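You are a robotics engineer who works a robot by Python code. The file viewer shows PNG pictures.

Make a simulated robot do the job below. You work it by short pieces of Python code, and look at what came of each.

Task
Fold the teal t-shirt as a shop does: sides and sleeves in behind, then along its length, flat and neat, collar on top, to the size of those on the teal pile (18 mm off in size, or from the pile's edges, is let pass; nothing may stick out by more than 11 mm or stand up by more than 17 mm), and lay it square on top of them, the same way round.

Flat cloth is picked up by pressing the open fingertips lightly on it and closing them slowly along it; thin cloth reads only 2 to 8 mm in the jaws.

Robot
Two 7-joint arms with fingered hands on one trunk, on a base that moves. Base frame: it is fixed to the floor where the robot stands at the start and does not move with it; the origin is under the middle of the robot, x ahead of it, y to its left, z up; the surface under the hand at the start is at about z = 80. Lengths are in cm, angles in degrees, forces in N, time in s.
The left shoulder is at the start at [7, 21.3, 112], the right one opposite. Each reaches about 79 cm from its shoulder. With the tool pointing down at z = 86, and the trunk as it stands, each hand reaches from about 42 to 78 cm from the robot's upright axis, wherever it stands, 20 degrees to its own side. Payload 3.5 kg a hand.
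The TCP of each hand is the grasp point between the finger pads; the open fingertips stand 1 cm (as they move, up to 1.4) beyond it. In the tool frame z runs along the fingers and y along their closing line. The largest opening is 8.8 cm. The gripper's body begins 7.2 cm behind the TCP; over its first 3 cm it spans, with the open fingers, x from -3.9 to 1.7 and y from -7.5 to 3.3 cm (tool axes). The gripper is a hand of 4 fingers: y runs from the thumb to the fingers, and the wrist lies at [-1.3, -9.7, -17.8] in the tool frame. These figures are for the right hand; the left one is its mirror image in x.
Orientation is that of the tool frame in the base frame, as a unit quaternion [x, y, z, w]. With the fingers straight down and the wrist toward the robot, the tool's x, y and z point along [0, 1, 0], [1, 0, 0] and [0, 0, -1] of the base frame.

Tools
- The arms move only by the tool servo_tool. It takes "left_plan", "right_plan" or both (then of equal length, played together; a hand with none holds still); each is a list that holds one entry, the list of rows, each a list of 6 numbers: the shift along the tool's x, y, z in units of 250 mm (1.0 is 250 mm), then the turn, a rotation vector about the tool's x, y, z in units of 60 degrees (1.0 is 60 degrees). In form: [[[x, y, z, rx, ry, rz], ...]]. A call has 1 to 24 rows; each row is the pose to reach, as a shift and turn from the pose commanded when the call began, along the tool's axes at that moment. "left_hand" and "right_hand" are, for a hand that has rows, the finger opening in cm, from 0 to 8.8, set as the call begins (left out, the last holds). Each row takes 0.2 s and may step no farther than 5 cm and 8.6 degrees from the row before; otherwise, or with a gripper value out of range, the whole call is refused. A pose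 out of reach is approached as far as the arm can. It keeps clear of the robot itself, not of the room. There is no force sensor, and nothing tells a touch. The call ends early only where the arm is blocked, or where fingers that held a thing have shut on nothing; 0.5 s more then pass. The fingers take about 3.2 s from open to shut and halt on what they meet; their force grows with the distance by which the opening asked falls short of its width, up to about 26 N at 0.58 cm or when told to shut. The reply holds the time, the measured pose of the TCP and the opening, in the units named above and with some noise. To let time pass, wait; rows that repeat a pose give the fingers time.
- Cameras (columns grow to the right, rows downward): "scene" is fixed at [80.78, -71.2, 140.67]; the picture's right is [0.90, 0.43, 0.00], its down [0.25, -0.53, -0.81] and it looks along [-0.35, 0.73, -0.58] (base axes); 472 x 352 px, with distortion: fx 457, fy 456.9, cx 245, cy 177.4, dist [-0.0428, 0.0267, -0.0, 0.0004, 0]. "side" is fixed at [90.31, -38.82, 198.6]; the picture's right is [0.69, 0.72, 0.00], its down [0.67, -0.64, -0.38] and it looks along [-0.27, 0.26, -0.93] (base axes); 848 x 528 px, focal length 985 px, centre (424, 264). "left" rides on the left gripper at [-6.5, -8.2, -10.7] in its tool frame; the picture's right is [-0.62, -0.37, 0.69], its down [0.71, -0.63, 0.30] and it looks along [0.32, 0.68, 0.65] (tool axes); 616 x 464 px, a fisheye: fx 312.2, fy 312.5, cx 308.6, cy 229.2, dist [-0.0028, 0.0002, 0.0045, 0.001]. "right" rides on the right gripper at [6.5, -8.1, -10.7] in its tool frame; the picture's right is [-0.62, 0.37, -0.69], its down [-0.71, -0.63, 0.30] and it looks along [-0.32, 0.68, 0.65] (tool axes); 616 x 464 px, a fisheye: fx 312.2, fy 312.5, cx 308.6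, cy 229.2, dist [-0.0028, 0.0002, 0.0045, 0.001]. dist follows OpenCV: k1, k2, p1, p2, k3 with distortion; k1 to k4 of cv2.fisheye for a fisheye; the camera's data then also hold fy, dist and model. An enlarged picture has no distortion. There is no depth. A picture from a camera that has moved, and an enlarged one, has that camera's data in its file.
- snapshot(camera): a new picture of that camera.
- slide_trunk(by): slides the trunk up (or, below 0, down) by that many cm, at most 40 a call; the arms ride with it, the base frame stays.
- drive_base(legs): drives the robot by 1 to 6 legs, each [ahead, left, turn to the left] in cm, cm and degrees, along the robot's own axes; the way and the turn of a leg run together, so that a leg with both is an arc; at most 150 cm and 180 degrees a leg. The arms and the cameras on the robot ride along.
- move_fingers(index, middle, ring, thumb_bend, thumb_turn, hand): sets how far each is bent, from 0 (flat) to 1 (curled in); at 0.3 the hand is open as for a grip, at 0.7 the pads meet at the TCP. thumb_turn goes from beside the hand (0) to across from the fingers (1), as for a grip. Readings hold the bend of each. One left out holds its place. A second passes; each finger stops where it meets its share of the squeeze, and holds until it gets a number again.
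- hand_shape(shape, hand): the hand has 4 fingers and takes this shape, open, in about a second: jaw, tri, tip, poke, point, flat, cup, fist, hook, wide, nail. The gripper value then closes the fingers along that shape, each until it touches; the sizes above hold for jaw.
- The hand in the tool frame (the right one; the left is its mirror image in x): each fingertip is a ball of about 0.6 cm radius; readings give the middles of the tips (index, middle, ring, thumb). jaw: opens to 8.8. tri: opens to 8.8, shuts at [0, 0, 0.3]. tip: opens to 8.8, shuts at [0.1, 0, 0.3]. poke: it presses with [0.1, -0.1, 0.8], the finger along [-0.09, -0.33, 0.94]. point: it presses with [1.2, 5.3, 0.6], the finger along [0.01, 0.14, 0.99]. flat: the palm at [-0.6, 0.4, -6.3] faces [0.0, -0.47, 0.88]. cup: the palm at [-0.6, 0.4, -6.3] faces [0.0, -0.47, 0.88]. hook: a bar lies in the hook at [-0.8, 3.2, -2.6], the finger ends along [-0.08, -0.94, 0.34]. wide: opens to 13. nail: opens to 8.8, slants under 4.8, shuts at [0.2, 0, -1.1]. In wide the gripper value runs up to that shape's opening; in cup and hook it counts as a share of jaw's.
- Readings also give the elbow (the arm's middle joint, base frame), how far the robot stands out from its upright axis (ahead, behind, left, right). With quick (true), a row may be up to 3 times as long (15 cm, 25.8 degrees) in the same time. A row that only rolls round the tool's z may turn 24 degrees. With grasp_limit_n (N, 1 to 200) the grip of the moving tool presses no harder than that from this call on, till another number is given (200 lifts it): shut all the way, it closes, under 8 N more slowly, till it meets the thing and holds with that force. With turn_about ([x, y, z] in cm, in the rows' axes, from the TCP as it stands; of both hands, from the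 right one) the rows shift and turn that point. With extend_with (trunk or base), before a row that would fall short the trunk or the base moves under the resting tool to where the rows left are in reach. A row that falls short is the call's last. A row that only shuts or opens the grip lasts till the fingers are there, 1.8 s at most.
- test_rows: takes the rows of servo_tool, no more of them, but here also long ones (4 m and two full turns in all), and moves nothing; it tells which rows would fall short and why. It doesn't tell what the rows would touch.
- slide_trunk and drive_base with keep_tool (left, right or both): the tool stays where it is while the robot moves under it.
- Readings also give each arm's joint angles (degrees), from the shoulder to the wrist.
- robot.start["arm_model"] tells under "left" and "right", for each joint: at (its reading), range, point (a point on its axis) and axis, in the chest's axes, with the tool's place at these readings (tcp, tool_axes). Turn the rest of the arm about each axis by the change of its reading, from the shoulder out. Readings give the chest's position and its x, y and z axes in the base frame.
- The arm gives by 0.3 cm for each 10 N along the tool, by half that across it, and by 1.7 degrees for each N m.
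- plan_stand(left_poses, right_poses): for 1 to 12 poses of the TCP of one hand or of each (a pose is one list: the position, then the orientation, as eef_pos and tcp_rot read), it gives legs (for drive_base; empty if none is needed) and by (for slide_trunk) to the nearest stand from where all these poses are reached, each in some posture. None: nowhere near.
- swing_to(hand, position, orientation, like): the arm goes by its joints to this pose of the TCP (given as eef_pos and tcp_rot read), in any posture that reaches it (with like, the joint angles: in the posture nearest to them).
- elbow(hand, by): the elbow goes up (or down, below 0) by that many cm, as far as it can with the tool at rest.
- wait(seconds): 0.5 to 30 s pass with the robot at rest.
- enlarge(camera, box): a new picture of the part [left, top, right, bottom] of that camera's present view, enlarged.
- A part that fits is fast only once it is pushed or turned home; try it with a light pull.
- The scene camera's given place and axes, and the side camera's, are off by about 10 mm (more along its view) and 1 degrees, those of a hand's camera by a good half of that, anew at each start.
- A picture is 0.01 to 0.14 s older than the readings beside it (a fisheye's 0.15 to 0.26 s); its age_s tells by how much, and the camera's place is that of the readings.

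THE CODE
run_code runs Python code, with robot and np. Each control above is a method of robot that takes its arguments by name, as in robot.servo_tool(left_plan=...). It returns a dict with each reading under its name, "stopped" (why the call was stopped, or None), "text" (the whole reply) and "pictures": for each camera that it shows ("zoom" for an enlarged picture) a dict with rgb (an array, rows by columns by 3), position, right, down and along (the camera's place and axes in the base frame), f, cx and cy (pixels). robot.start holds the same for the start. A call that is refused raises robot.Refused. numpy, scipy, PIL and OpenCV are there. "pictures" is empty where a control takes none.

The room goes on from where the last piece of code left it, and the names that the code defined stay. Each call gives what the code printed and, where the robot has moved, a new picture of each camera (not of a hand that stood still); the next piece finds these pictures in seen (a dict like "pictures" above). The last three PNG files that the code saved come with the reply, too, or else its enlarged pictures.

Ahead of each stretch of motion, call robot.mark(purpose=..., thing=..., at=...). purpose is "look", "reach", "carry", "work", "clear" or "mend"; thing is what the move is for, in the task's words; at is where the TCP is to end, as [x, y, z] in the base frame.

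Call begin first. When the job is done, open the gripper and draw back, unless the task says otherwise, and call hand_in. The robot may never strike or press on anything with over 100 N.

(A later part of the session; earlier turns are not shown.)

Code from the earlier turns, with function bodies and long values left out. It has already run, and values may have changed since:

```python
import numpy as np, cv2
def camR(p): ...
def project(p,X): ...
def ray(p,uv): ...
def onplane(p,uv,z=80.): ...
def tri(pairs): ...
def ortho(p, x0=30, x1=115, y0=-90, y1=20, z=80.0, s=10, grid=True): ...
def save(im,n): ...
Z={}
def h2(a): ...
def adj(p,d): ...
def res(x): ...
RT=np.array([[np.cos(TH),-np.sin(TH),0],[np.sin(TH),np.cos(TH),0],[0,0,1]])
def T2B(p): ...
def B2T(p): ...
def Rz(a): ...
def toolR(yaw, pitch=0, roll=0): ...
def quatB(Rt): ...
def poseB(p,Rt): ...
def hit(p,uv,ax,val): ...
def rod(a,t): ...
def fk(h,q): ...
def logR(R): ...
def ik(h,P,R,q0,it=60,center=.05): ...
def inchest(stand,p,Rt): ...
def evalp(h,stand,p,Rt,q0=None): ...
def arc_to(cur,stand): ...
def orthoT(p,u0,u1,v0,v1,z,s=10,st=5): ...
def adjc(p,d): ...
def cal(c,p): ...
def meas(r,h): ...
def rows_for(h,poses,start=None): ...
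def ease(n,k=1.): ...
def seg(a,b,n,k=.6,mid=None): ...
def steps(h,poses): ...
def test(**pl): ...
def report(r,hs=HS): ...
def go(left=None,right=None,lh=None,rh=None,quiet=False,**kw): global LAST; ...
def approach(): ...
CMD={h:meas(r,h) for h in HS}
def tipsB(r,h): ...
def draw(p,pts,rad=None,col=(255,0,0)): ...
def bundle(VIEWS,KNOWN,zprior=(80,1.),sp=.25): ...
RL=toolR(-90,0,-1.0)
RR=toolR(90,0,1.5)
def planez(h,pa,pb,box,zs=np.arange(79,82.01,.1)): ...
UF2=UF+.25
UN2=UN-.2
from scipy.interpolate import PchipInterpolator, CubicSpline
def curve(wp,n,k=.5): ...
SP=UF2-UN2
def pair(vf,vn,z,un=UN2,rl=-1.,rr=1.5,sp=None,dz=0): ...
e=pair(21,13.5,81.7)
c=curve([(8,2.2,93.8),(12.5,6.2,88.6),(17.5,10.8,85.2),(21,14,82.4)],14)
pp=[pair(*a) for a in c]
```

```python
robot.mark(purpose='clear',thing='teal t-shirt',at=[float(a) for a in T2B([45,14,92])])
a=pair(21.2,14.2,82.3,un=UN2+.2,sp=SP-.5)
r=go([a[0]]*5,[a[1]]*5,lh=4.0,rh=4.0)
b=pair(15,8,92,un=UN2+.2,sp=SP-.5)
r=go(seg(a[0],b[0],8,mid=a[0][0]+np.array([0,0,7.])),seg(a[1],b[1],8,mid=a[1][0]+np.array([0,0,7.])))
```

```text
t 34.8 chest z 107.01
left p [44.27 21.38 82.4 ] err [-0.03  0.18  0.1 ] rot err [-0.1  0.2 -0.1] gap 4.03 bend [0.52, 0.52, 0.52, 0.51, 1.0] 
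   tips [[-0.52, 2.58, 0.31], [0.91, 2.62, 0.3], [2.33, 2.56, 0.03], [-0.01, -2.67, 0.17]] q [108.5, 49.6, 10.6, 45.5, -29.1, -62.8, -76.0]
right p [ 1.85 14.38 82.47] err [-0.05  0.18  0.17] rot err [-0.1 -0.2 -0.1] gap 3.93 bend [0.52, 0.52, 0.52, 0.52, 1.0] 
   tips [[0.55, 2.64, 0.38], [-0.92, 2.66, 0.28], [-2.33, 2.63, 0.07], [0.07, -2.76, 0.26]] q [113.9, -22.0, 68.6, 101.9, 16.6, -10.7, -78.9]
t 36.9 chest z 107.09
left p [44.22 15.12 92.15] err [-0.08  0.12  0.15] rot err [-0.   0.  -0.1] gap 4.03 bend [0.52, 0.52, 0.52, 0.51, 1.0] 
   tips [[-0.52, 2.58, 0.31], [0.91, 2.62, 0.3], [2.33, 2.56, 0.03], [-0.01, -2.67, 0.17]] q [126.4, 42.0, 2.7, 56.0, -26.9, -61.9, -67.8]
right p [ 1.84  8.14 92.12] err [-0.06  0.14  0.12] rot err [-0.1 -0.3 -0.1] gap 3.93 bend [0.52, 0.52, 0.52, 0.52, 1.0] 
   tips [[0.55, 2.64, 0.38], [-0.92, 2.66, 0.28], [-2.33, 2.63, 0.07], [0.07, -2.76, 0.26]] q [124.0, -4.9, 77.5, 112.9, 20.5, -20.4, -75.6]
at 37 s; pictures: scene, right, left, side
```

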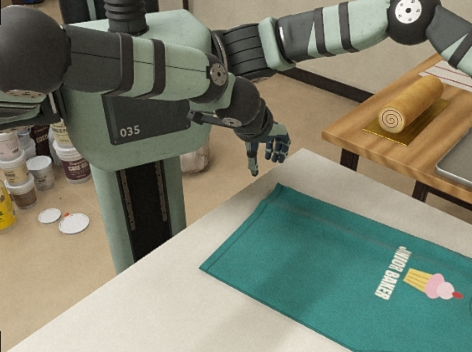

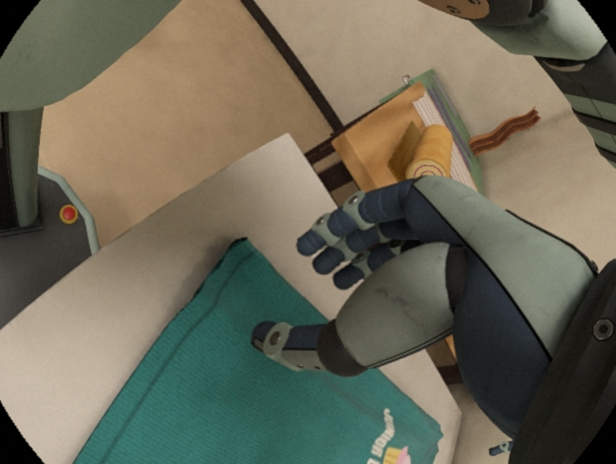

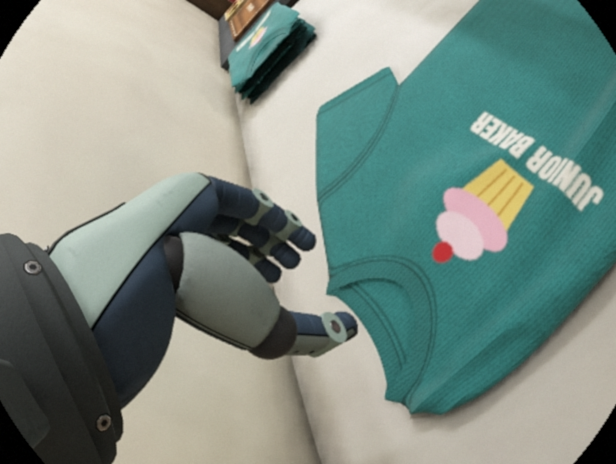

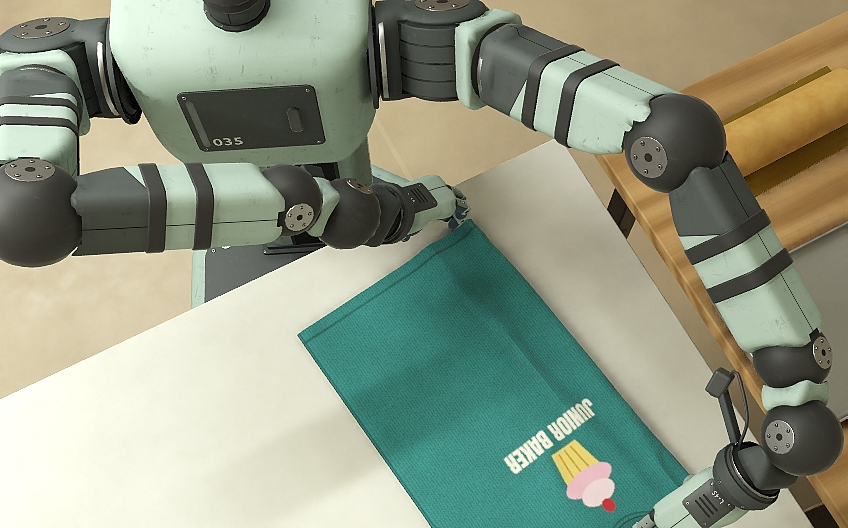

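```python
P5=dict(seen)
save(np.hstack([orthoT(cal(c,P5[c]),-8,56,-24,30,80.7,10) for c in('side','left')]),'a.png')
save(np.hstack([orthoT(cal(c,P5[c]),-8,56,-24,30,80.7,10) for c in('right','scene')]),'b.png')
z=robot.enlarge(camera='scene',box=[190,170,472,352])['pictures']['zoom']; save(cv2.resize(z['rgb'],None,fx=2,fy=2,interpolation=cv2.INTER_CUBIC),'c.png')
```

```text
at 37 s; pictures: a.png, b.png, c.png
```

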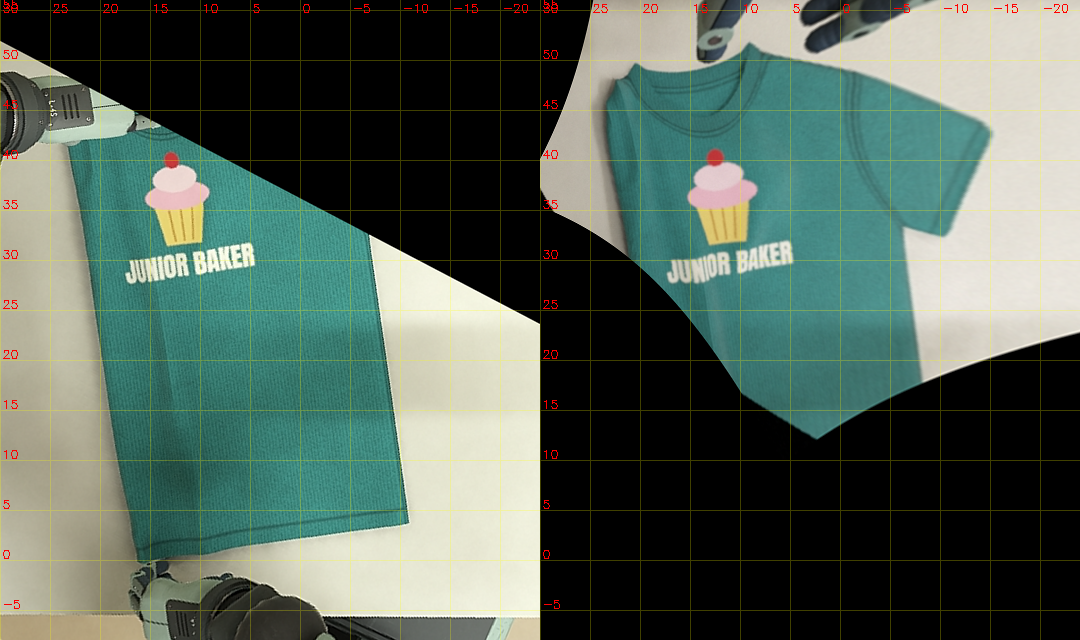

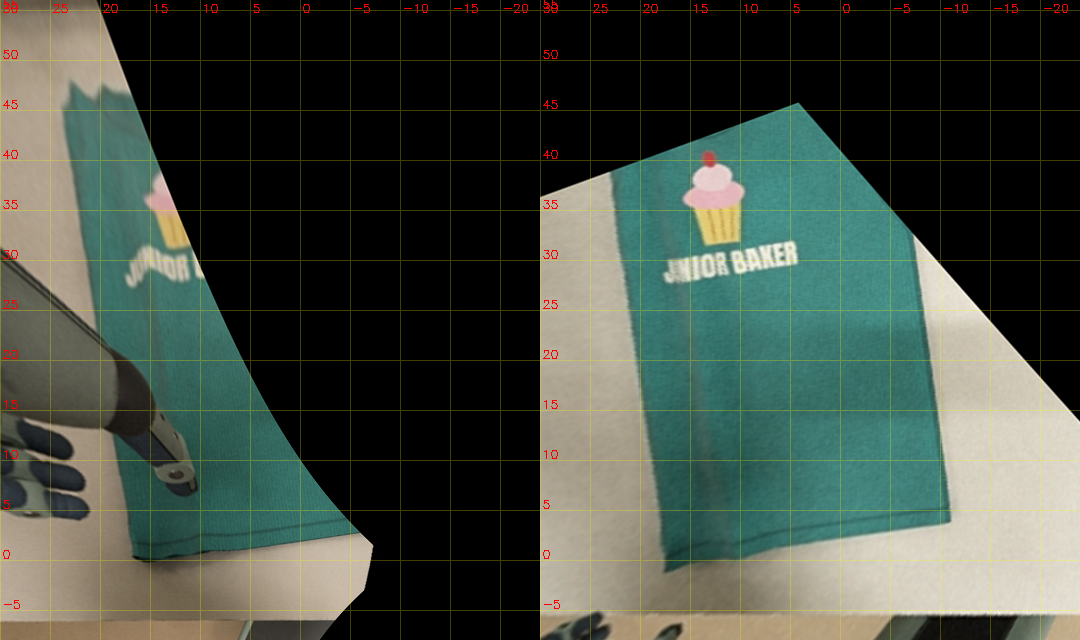

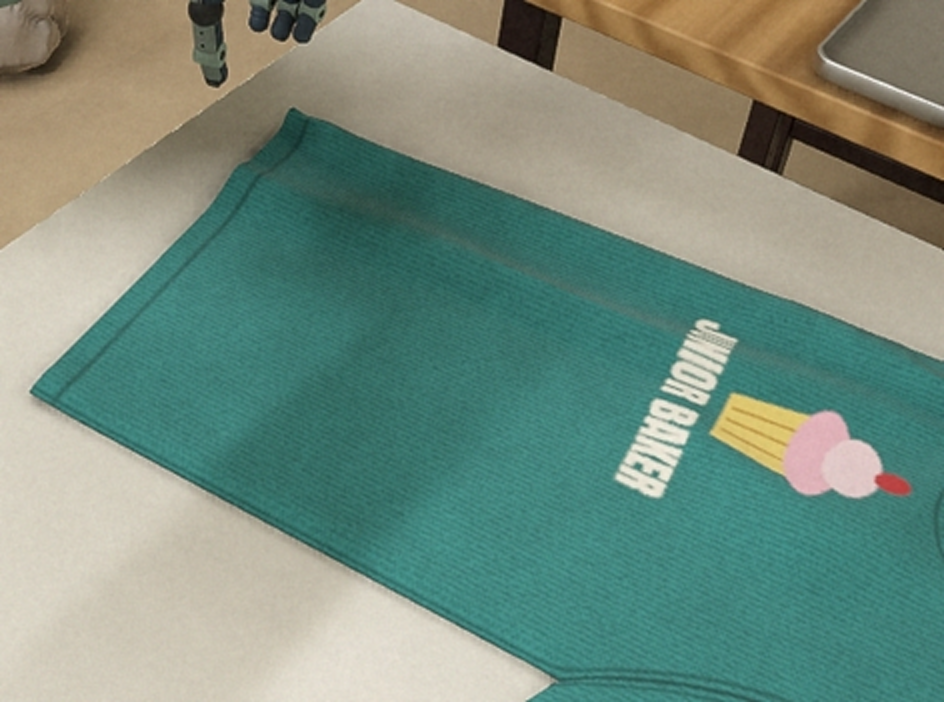

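```python
SA=8.3; SO=np.array([1.16,7.3,0])
def S2T(p): return SO+Rz(SA)@np.asarray(p,float)
def T2S(p): return Rz(-SA)@(np.asarray(p,float)-SO)
def SL(su,sv,z,yaw=0,roll=-1.): return S2T([su,sv,z]),Rz(SA+yaw)@toolR(-90,0,roll)
def SR(su,sv,z,yaw=0,roll=1.5): return S2T([su,sv,z]),Rz(SA+yaw)@toolR(90,0,roll)
robot.mark(purpose='reach',thing='teal t-shirt',at=[float(a) for a in T2B(S2T([44.3,-10.3,81.3]))])
gl=SL(44.3,-10.4,83); gr=SR(1.9,-10.0,83)
pl=seg(CMD['left'],gl,10,mid=gl[0]+[0,1,8]); pr=seg(CMD['right'],gr,10,mid=gr[0]+[0,1,8])
r=go(pl,pr,lh=4.6,rh=4.6)
def orthoS(p,u0,u1,v0,v1,z,s=10,st=5):
    q=dict(p); M=RT@Rz(-SA)@RT.T
    q['position']=T2B(T2S(B2T(p['position'])))
    for a in('right','down','along'): q[a]=M@np.asarray(p[a])
    return orthoT(q,u0,u1,v0,v1,z,s,st)
pl_=robot.snapshot(camera='left')['pictures']['left']; pr_=robot.snapshot(camera='right')['pictures']['right']
save(np.hstack([orthoS(cal('right',pr_),-8,18,-22,12,80.55,18),orthoS(cal('left',pl_),28,54,-26,4,80.55,18)]),'a.png')
```

```text
t 39.2 chest z 107.06
left p [46.45  3.48 83.04] err [-0.04  0.07  0.04] rot err [ 0.1 -0.1  0.1] gap 4.51 bend [0.49, 0.49, 0.49, 0.51, 1.0] 
   tips [[-0.51, 2.85, 0.25], [0.9, 2.91, 0.34], [2.3, 2.87, 0.0], [-0.02, -2.99, 0.25]] q [104.9, 30.8, 16.2, 44.8, -24.4, -52.7, -64.7]
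right p [ 4.44 -2.12 83.08] err [-0.04  0.2   0.08] rot err [-0.   0.1  0.1] gap 4.51 bend [0.49, 0.49, 0.49, 0.49, 1.0] 
   tips [[0.51, 2.88, 0.24], [-0.93, 2.91, 0.26], [-2.22, 2.96, -0.05], [0.04, -3.05, 0.31]] q [114.1, 6.9, 60.4, 116.8, 17.2, -17.3, -95.5]
at 39 s; pictures: scene, right, left, side, a.png
```

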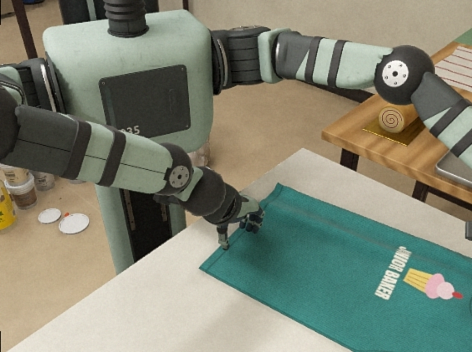

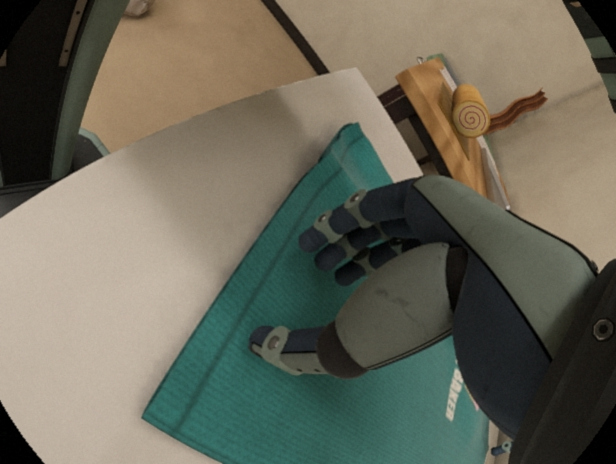

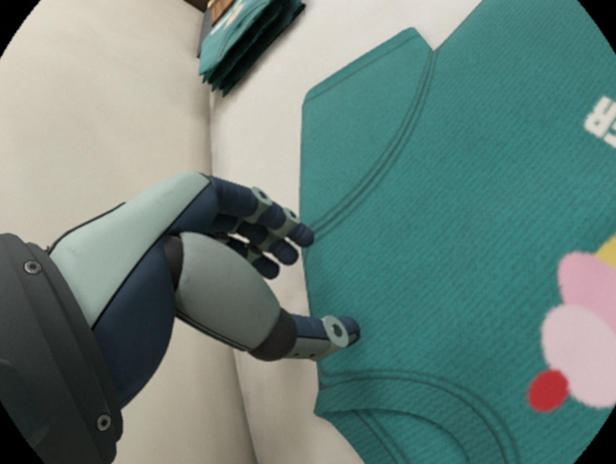

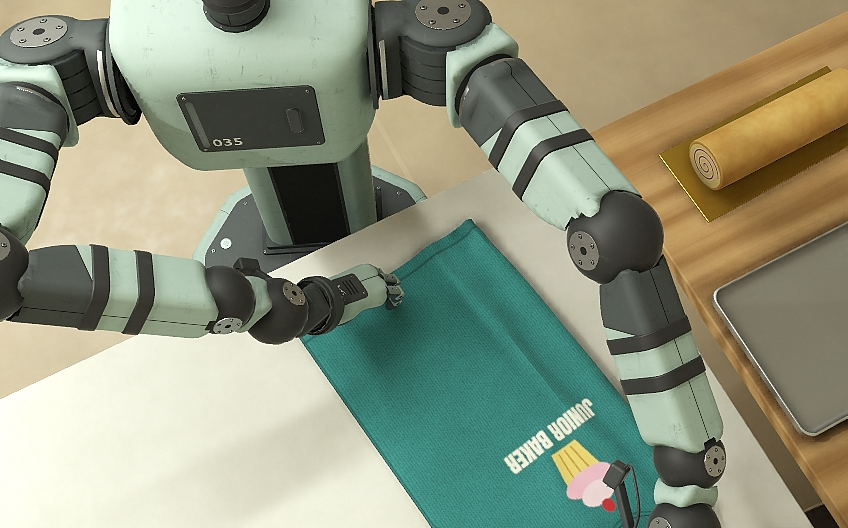

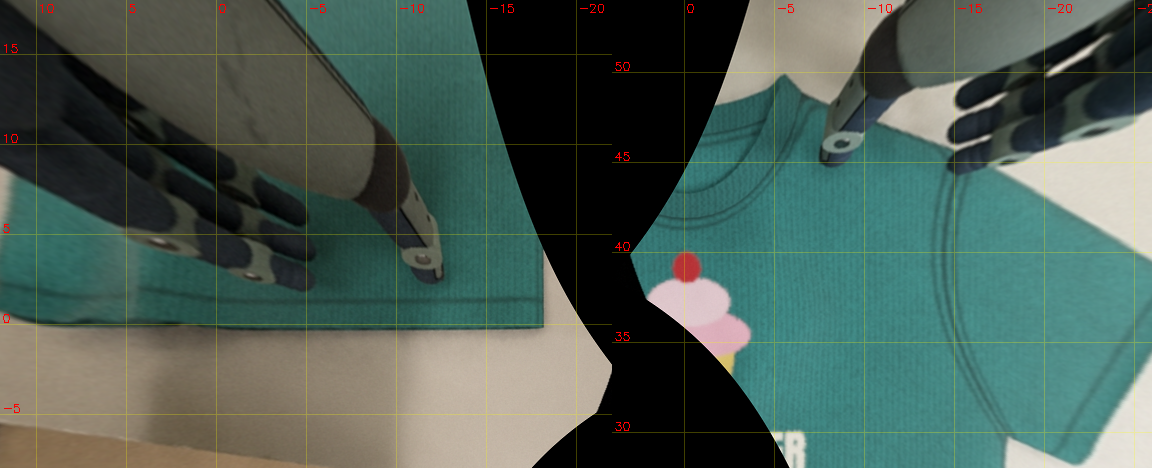

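```python
gl=SL(44.2,-9.75,81.25); gr=SR(1.75,-10.0,81.15)
r=go(seg(CMD['left'],gl,4,1.),seg(CMD['right'],gr,4,1.))
```

```text
t 40.3 chest z 107.1
left p [46.29  4.07 81.48] err [-0.02  0.04  0.23] rot err [-0.  -0.1  0.1] gap 4.51 bend [0.49, 0.49, 0.49, 0.51, 1.0] 
   tips [[-0.51, 2.85, 0.25], [0.9, 2.91, 0.34], [2.3, 2.87, 0.0], [-0.02, -2.99, 0.25]] q [102.6, 31.3, 16.5, 44.0, -25.1, -51.9, -65.6]
right p [ 4.28 -2.11 81.5 ] err [-0.06  0.23  0.35] rot err [-0. -0. -0.] gap 4.56 bend [0.49, 0.49, 0.49, 0.49, 1.0] 
   tips [[0.51, 2.88, 0.24], [-0.93, 2.91, 0.26], [-2.22, 2.96, -0.05], [0.04, -3.05, 0.31]] q [112.2, 5.9, 58.8, 116.3, 16.5, -15.5, -97.0]
at 40 s; pictures: scene, right, left, side
```

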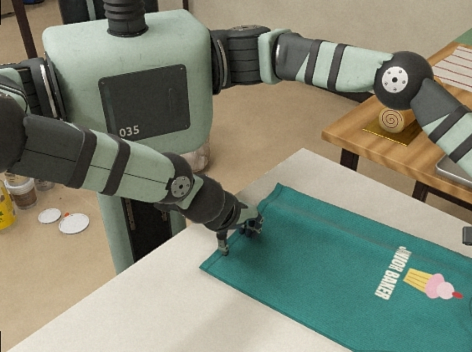

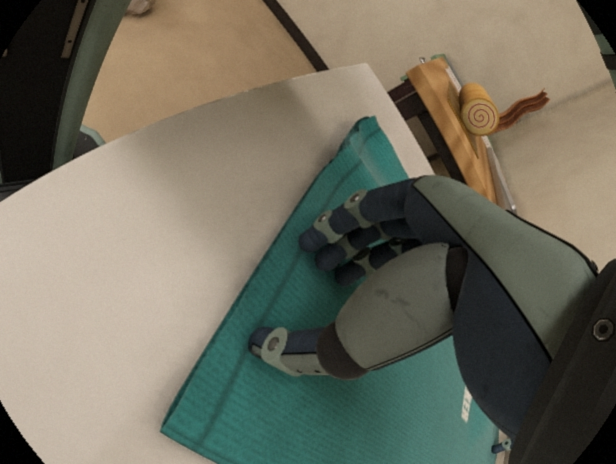

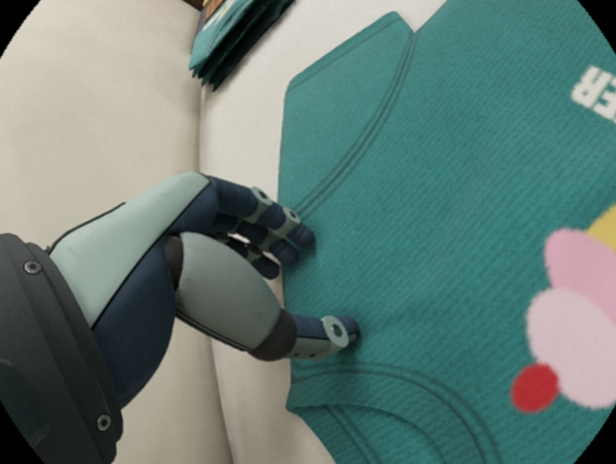

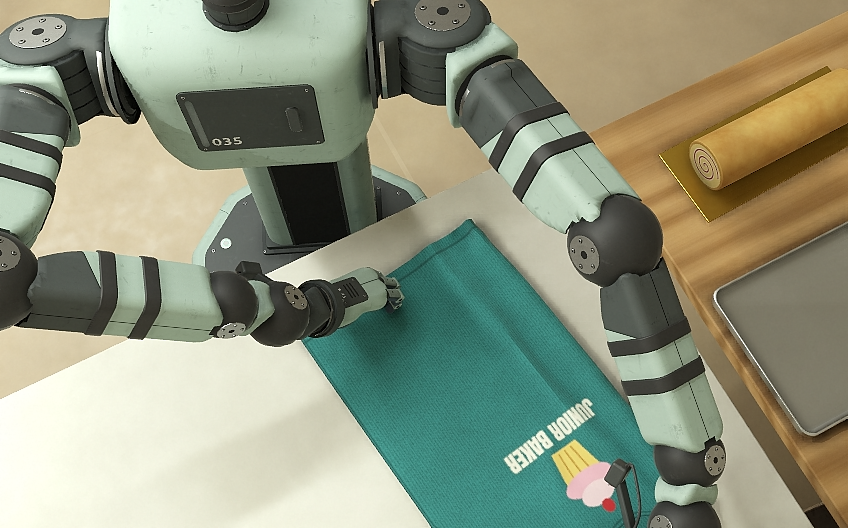

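```python
gl=SL(44.2,-7.75,81.2); gr=SR(1.75,-8.0,81.12)
pl=seg(CMD['left'],gl,7,0.)+[gl]*3; pr=seg(CMD['right'],gr,7,0.)+[gr]*3
r=go(pl,pr,lh=0,rh=0)
robot.enlarge(camera='right',box=[220,200,370,350]); robot.enlarge(camera='left',box=[240,190,420,370]);
```

```text
t 43.0 chest z 107.1
left p [45.93  6.09 81.58] err [-0.09  0.07  0.38] rot err [ 0.1 -0.2  0.1] gap 0.0 bend [0.69, 0.7, 0.72, 0.7, 1.0] 
   tips [[-0.47, 0.37, 0.41], [0.97, 0.27, 0.38], [2.27, -0.07, 0.01], [-0.01, -1.04, 0.38]] q [104.2, 33.5, 14.6, 46.2, -26.2, -51.8, -66.6]
right p [ 4.06 -0.13 81.49] err [0.01 0.23 0.37] rot err [ 0.  -0.1  0.1] gap 0.0 bend [0.71, 0.71, 0.72, 0.68, 1.0] 
   tips [[0.48, 0.18, 0.27], [-0.89, 0.2, 0.43], [-2.26, -0.1, 0.08], [-0.06, -1.08, 0.18]] q [111.7, 2.8, 60.1, 115.2, 16.5, -14.1, -94.9]
at 44 s; pictures: scene, right, left, side, 073_zoom.png, 074_zoom.png
```

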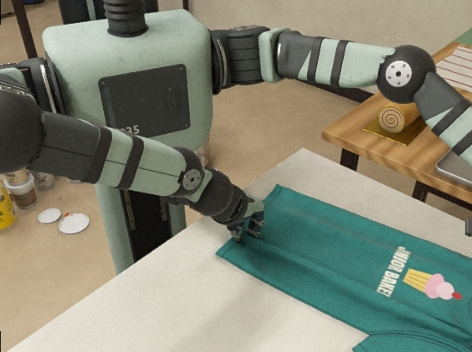

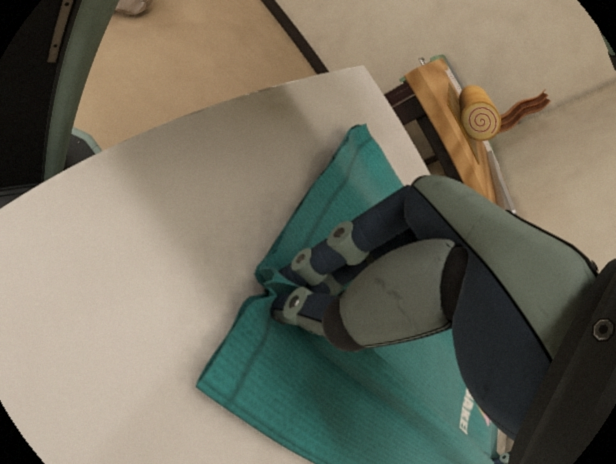

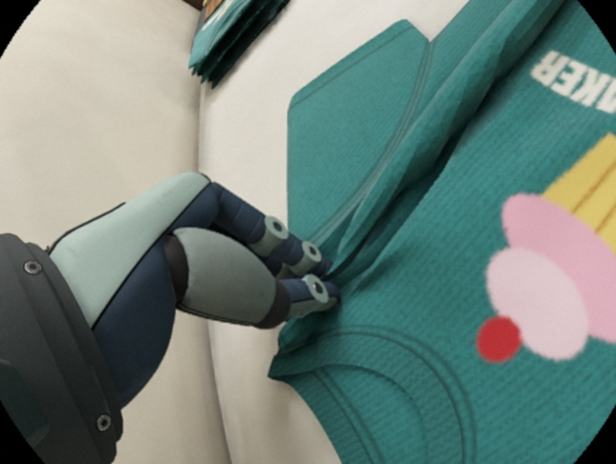

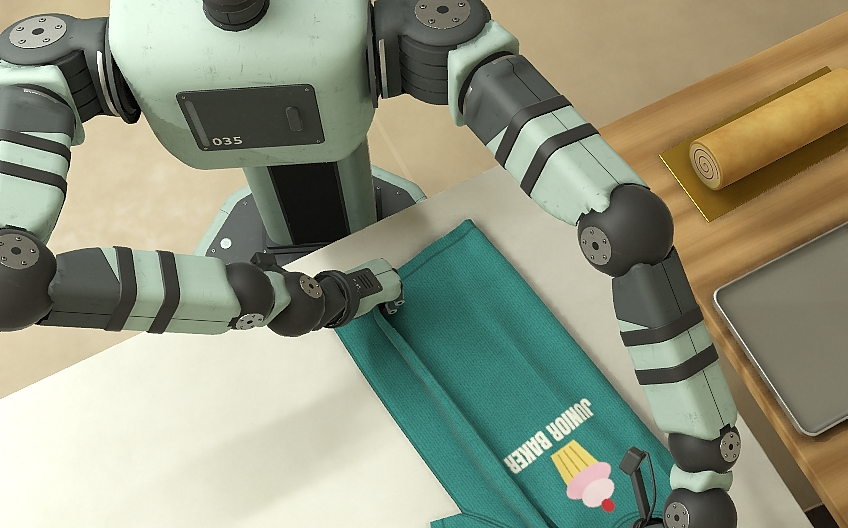

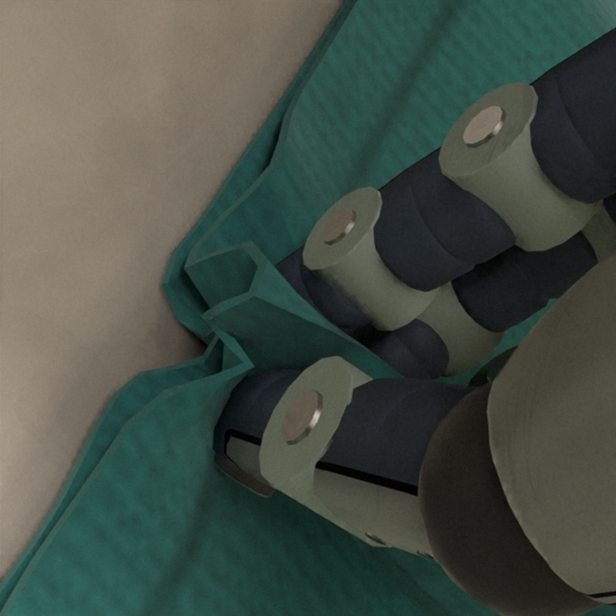

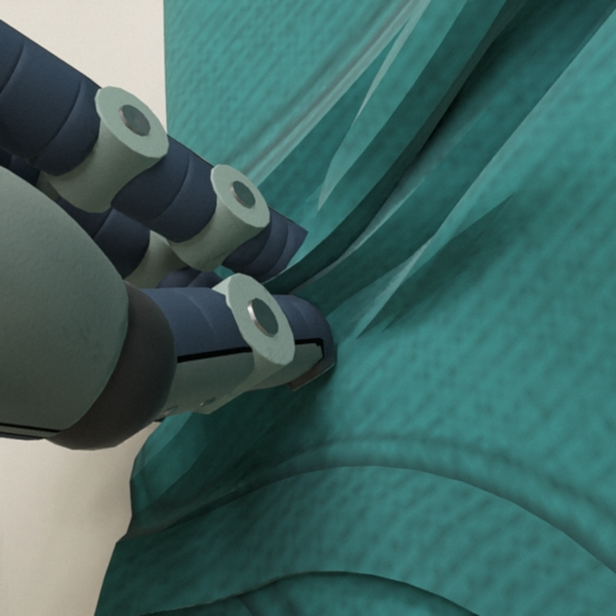

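```python
robot.mark(purpose='work',thing='teal t-shirt',at=[float(a) for a in T2B(S2T([44.3,-8,82.3]))])
gl=SL(44.4,-3.2,87.5); gr=SR(1.6,-3.45,87.4)
r=go(seg(CMD['left'],gl,6,.6,mid=S2T([44.3,-6.5,84.6])),seg(CMD['right'],gr,6,.6,mid=S2T([1.7,-6.75,84.5])))
robot.enlarge(camera='right',box=[180,200,370,390]); robot.enlarge(camera='left',box=[240,190,420,370]);
```

```text
t 45.6 chest z 107.03
left p [45.46 10.68 87.6 ] err [-0.1   0.14  0.1 ] rot err [ 0.1  0.1 -0. ] gap 0.0 bend [0.68, 0.71, 0.72, 0.7, 1.0] 
   tips [[-0.56, 0.3, 0.39], [0.97, 0.27, 0.38], [2.27, -0.07, 0.01], [-0.03, -0.9, 0.25]] q [115.8, 38.0, 8.5, 51.3, -27.7, -57.6, -66.4]
right p [ 3.23  4.3  87.55] err [-0.01  0.18  0.15] rot err [-0.1 -0.   0.1] gap 0.0 bend [0.71, 0.71, 0.72, 0.68, 1.0] 
   tips [[0.64, 0.02, 0.25], [-1.01, 0.08, 0.5], [-2.26, -0.1, 0.08], [-0.17, -1.08, 0.33]] q [118.2, -0.8, 70.5, 114.9, 20.0, -17.4, -83.8]
at 46 s; pictures: scene, right, left, side, 077_zoom.png, 078_zoom.png
```

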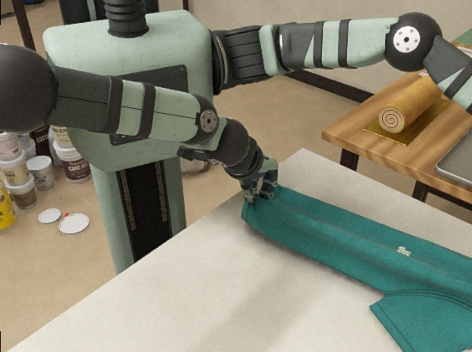

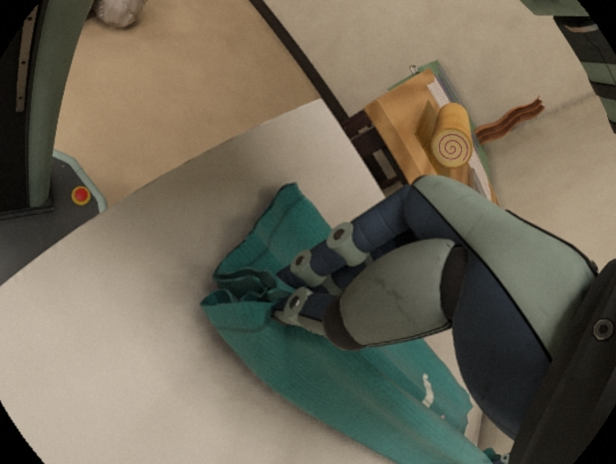

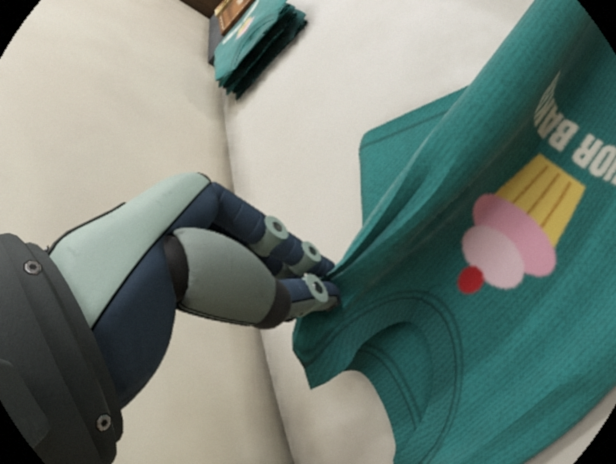

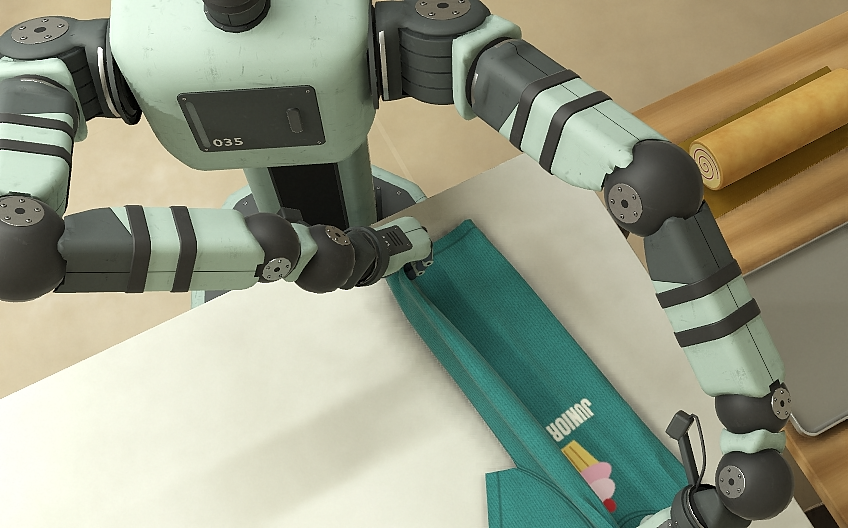

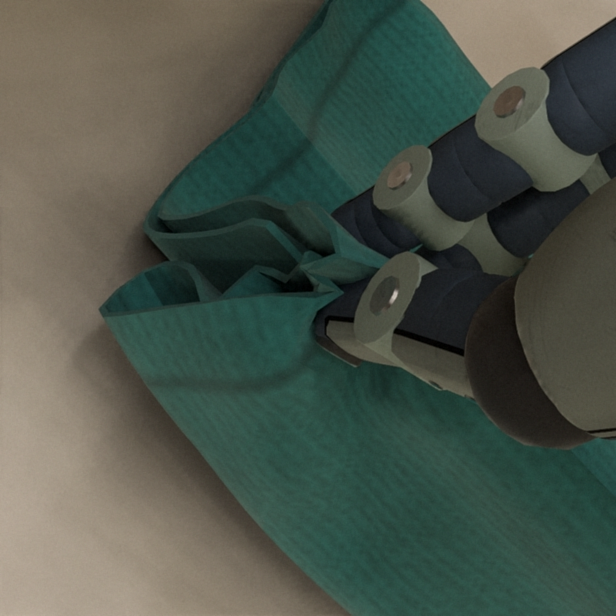

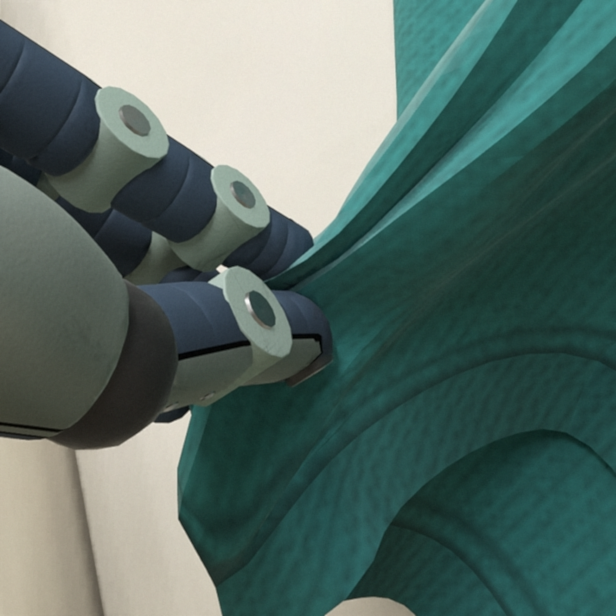

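```python
gl=SL(44.45,9.0,98.8); gr=SR(1.55,8.4,98.4)
pl=seg(CMD['left'],gl,12,.7); pr=seg(CMD['right'],gr,12,.7)
t=test(left=pl,right=pr)
if 'short' not in t['text']:
    r=go(pl,pr)
    z=robot.enlarge(camera='scene',box=[230,110,472,330])['pictures']['zoom']; save(cv2.resize(z['rgb'],None,fx=2,fy=2,interpolation=cv2.INTER_CUBIC),'c.png')
```

```text
every row is in reach
left fingertips at the last pose, as now bent (base frame): [[98.5, -4.9, 98.5], [100.1, -5.1, 98.5], [101.4, -4.9, 98.8], [99.2, -3.8, 98.5]]
right fingertips at the last pose, as now bent (base frame): [[55.9, 1.0, 98.2], [57.5, 0.9, 98.1], [58.8, 0.5, 98.4], [56.6, -0.1, 98.2]]
t 48.5 chest z 107.02
left p [43.82 22.77 98.89] err [-0.02  0.14  0.09] rot err [ 0.2 -0.   0.1] gap 0.0 bend [0.68, 0.71, 0.72, 0.7, 1.0] 
   tips [[-0.56, 0.3, 0.39], [0.97, 0.27, 0.38], [2.27, -0.07, 0.01], [-0.03, -0.9, 0.25]] q [131.3, 47.9, 5.0, 44.5, -23.2, -79.6, -71.3]
right p [ 1.45 16.06 98.57] err [-0.04  0.22  0.17] rot err [-0.2 -0.1 -0. ] gap 0.0 bend [0.71, 0.71, 0.72, 0.68, 1.0] 
   tips [[0.64, 0.02, 0.25], [-1.01, 0.08, 0.5], [-2.26, -0.1, 0.08], [-0.17, -1.08, 0.33]] q [130.8, -15.5, 88.1, 98.3, 24.0, -28.5, -66.6]
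at 49 s; pictures: scene, right, left, side, c.png
```

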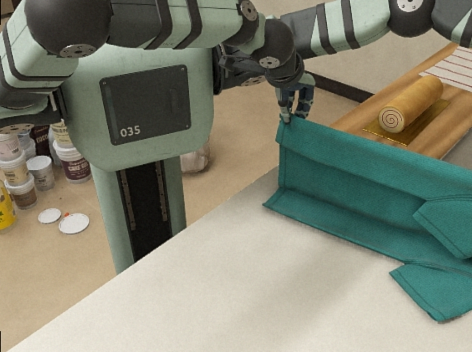

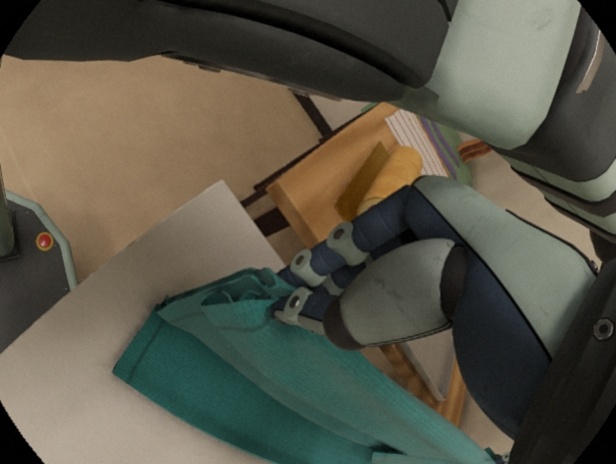

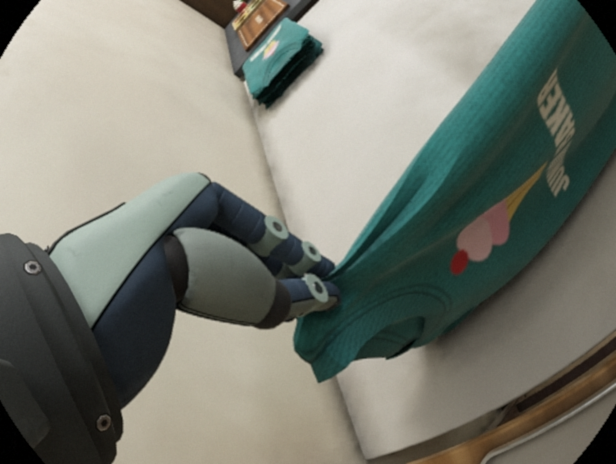

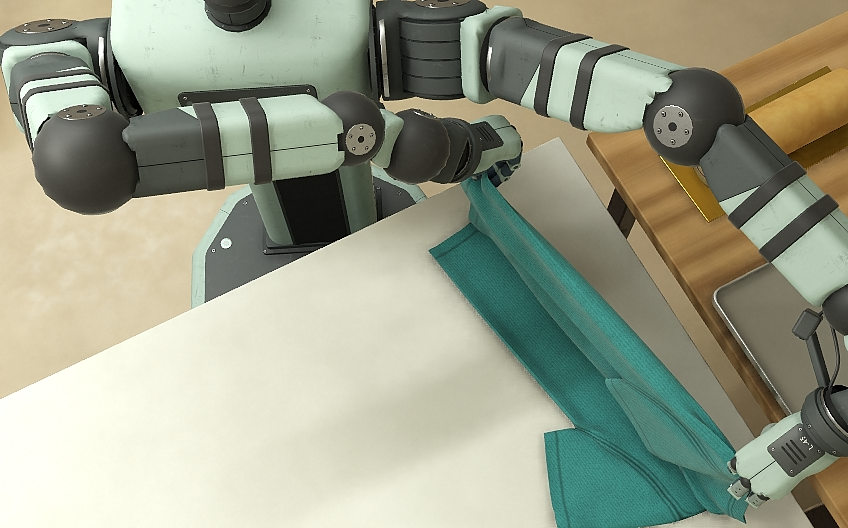

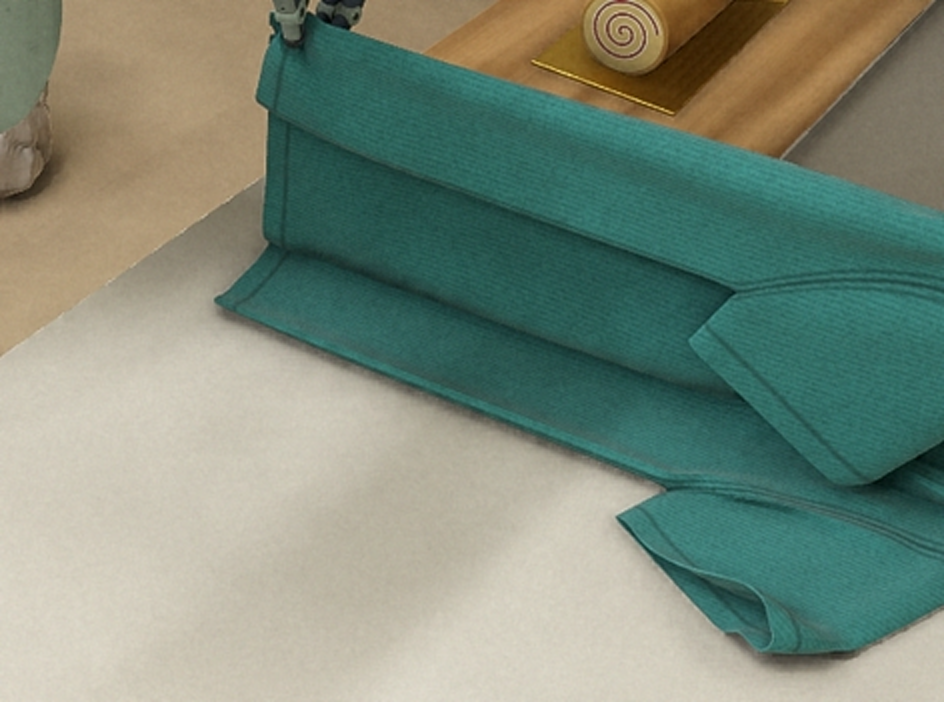

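```python
P6=dict(seen); zs=robot.enlarge(camera='side',box=[540,350,800,528])['pictures']['zoom']; zc=z
save(np.hstack([orthoS(cal(c,P6[c]),-8,52,-16,22,80.6,12) for c in('side','scene')]),'a.png'); save(zs['rgb'],'b.png')
```

```text
at 50 s; pictures: a.png, b.png
```

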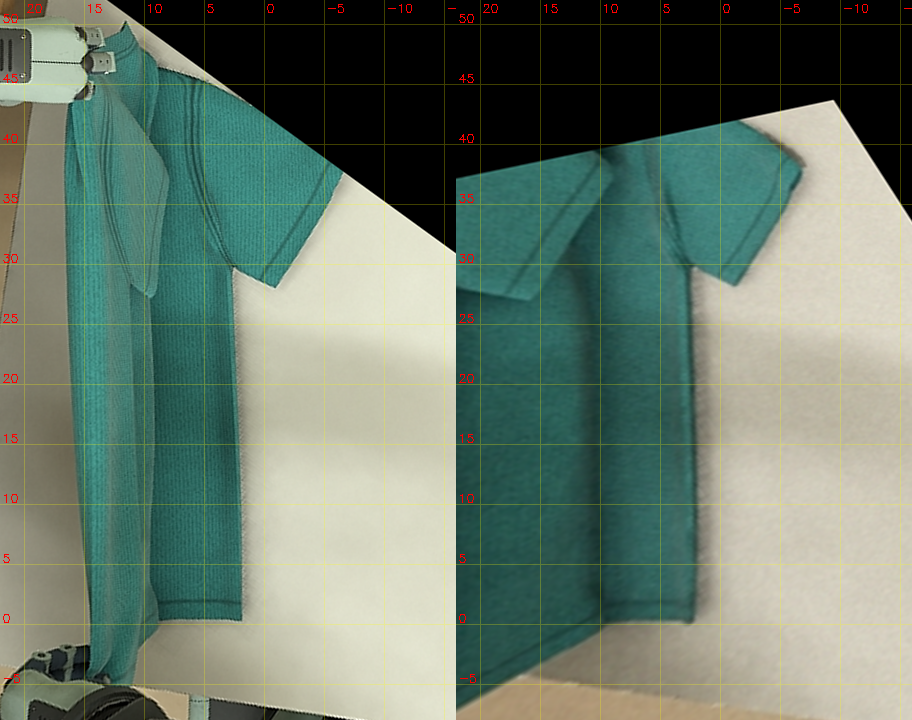

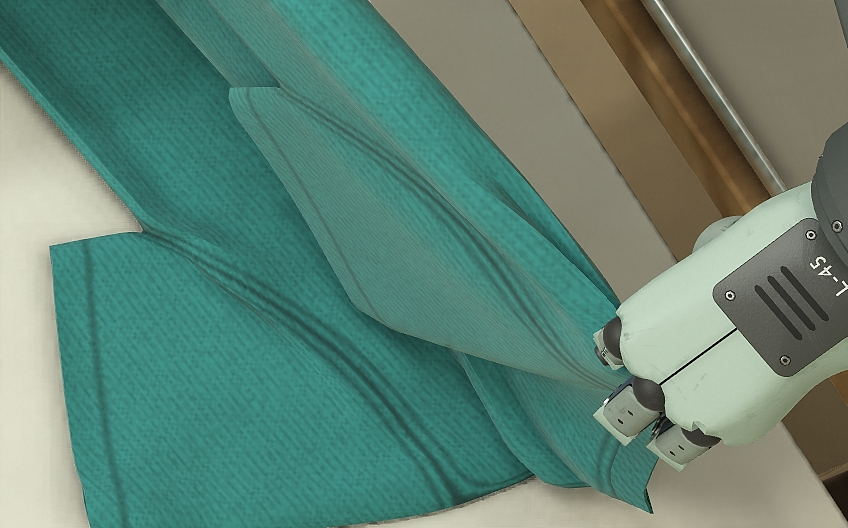

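```python
for n,a,b in [('tip',(425,242),(355,307)),('low',(344.5,171),(230,90)),('armpit',(367,145),(278,88)),('Lsl',(308,258),(50,246))]:
    X,e=tri([(cal('scene',zc),a),(cal('side',zs),b)]); print(n,T2S(B2T(X)).round(1),np.round(e,1))
```

```text
tip [37.8  7.2 81.5] [ 5.2 13.2]
low [28.1  7.4 86.9] [0.7 2. ]
armpit [29.6  7.6 91.1] [0.4 1.2]
Lsl [28.1 -0.8 80.1] [0.6 1.7]
at 50 s; pictures: none, as the robot has not moved
```

```python
def both(c): return [SL(44.45,a,b,roll=-1+e) for a,b,_,_,e in c],[SR(1.55,a,b,roll=1.5+e) for _,_,a,b,e in c]
c=curve([(9,98.8,8.4,98.4,0),(8.3,97.2,7.6,97,0),(3.2,94.9,3.3,94.3,0),(1.0,92,.8,91.6,0)],11)
r=go(*both(c))
z=robot.enlarge(camera='scene',box=[230,130,472,340])['pictures']['zoom']; save(cv2.resize(z['rgb'],None,fx=2,fy=2,interpolation=cv2.INTER_CUBIC),'c.png')
```

```text
t 52.6 chest z 107.05
left p [44.98 14.8  92.05] err [-0.02  0.09  0.05] rot err [ 0.2  0.1 -0. ] gap 0.0 bend [0.68, 0.71, 0.72, 0.7, 1.0] 
   tips [[-0.56, 0.3, 0.39], [0.97, 0.27, 0.38], [2.27, -0.07, 0.01], [-0.03, -0.9, 0.25]] q [123.6, 41.9, 6.7, 52.5, -23.9, -64.3, -69.9]
right p [ 2.55  8.48 91.71] err [-0.03  0.16  0.11] rot err [-0.1 -0.  -0. ] gap 0.0 bend [0.71, 0.71, 0.72, 0.68, 1.0] 
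   tips [[0.64, 0.02, 0.25], [-1.01, 0.08, 0.5], [-2.26, -0.1, 0.08], [-0.17, -1.08, 0.33]] q [122.6, -5.7, 77.5, 111.0, 21.6, -20.5, -76.3]
at 53 s; pictures: scene, right, left, side, c.png
```

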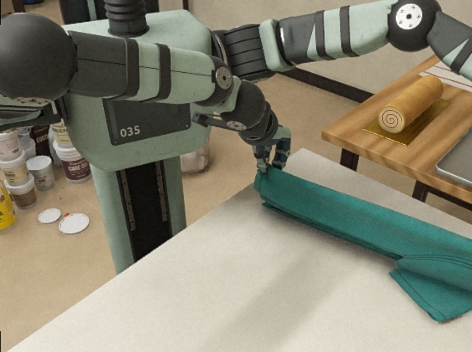

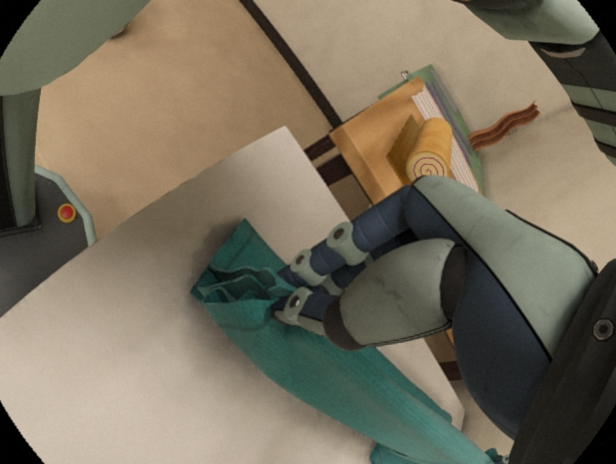

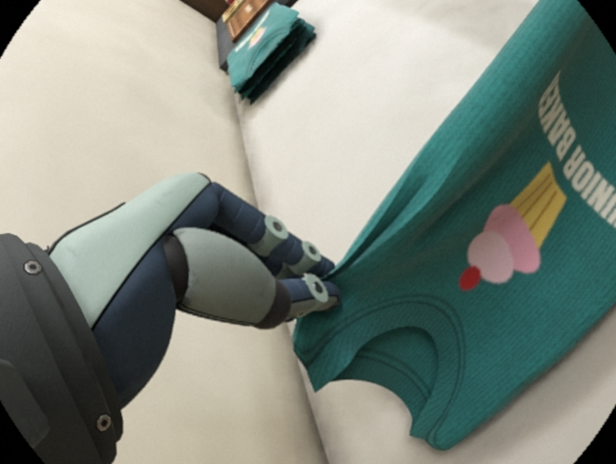

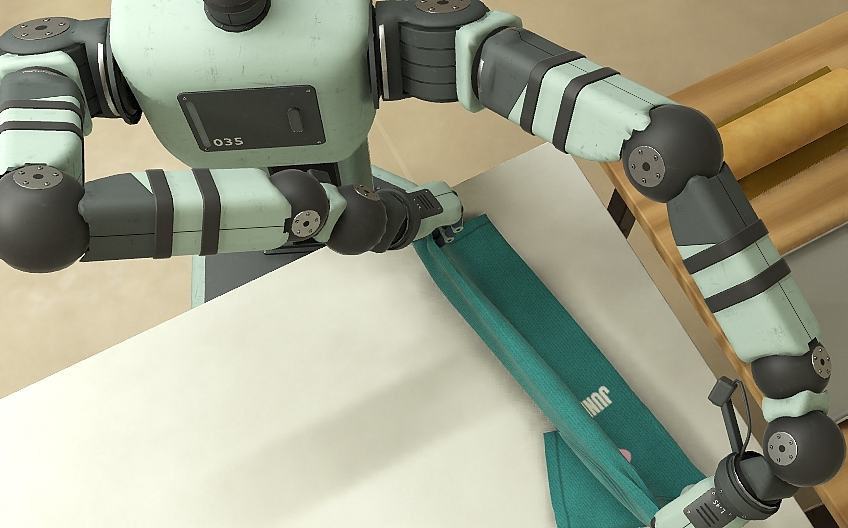

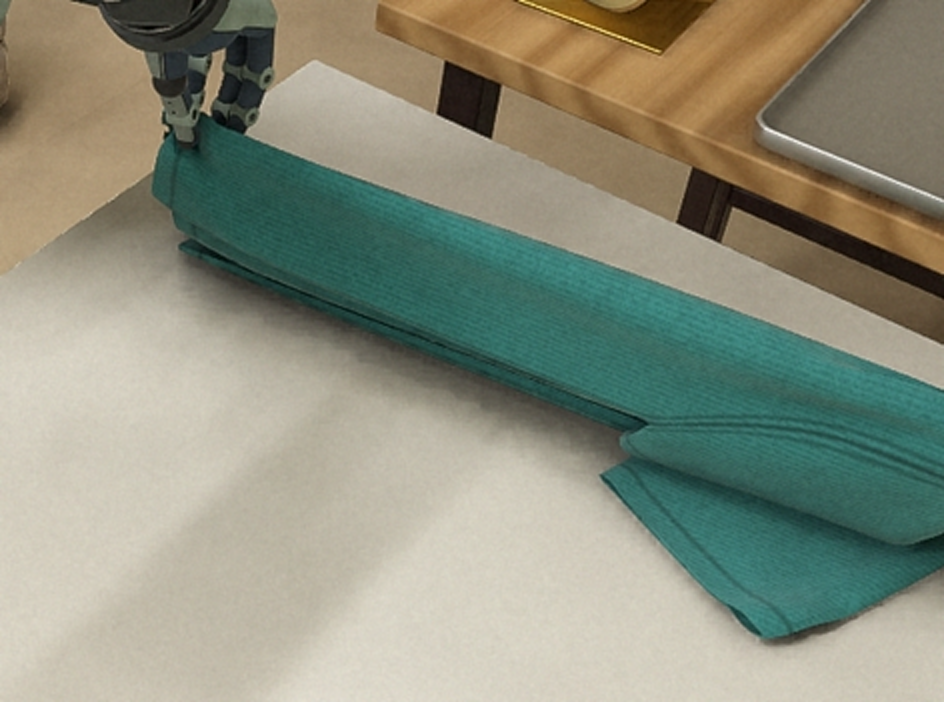

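```python
P7=dict(seen)
save(np.hstack([orthoS(cal(c,P7[c]),-6,54,-10,18,81.0,13) for c in('side','left','right')]),'a.png')
save(np.hstack([orthoS(cal(c,P5[c]),-6,54,-10,18,81.0,13) for c in('side','left','right')]),'b.png')
```

```text
at 53 s; pictures: a.png, b.png
```

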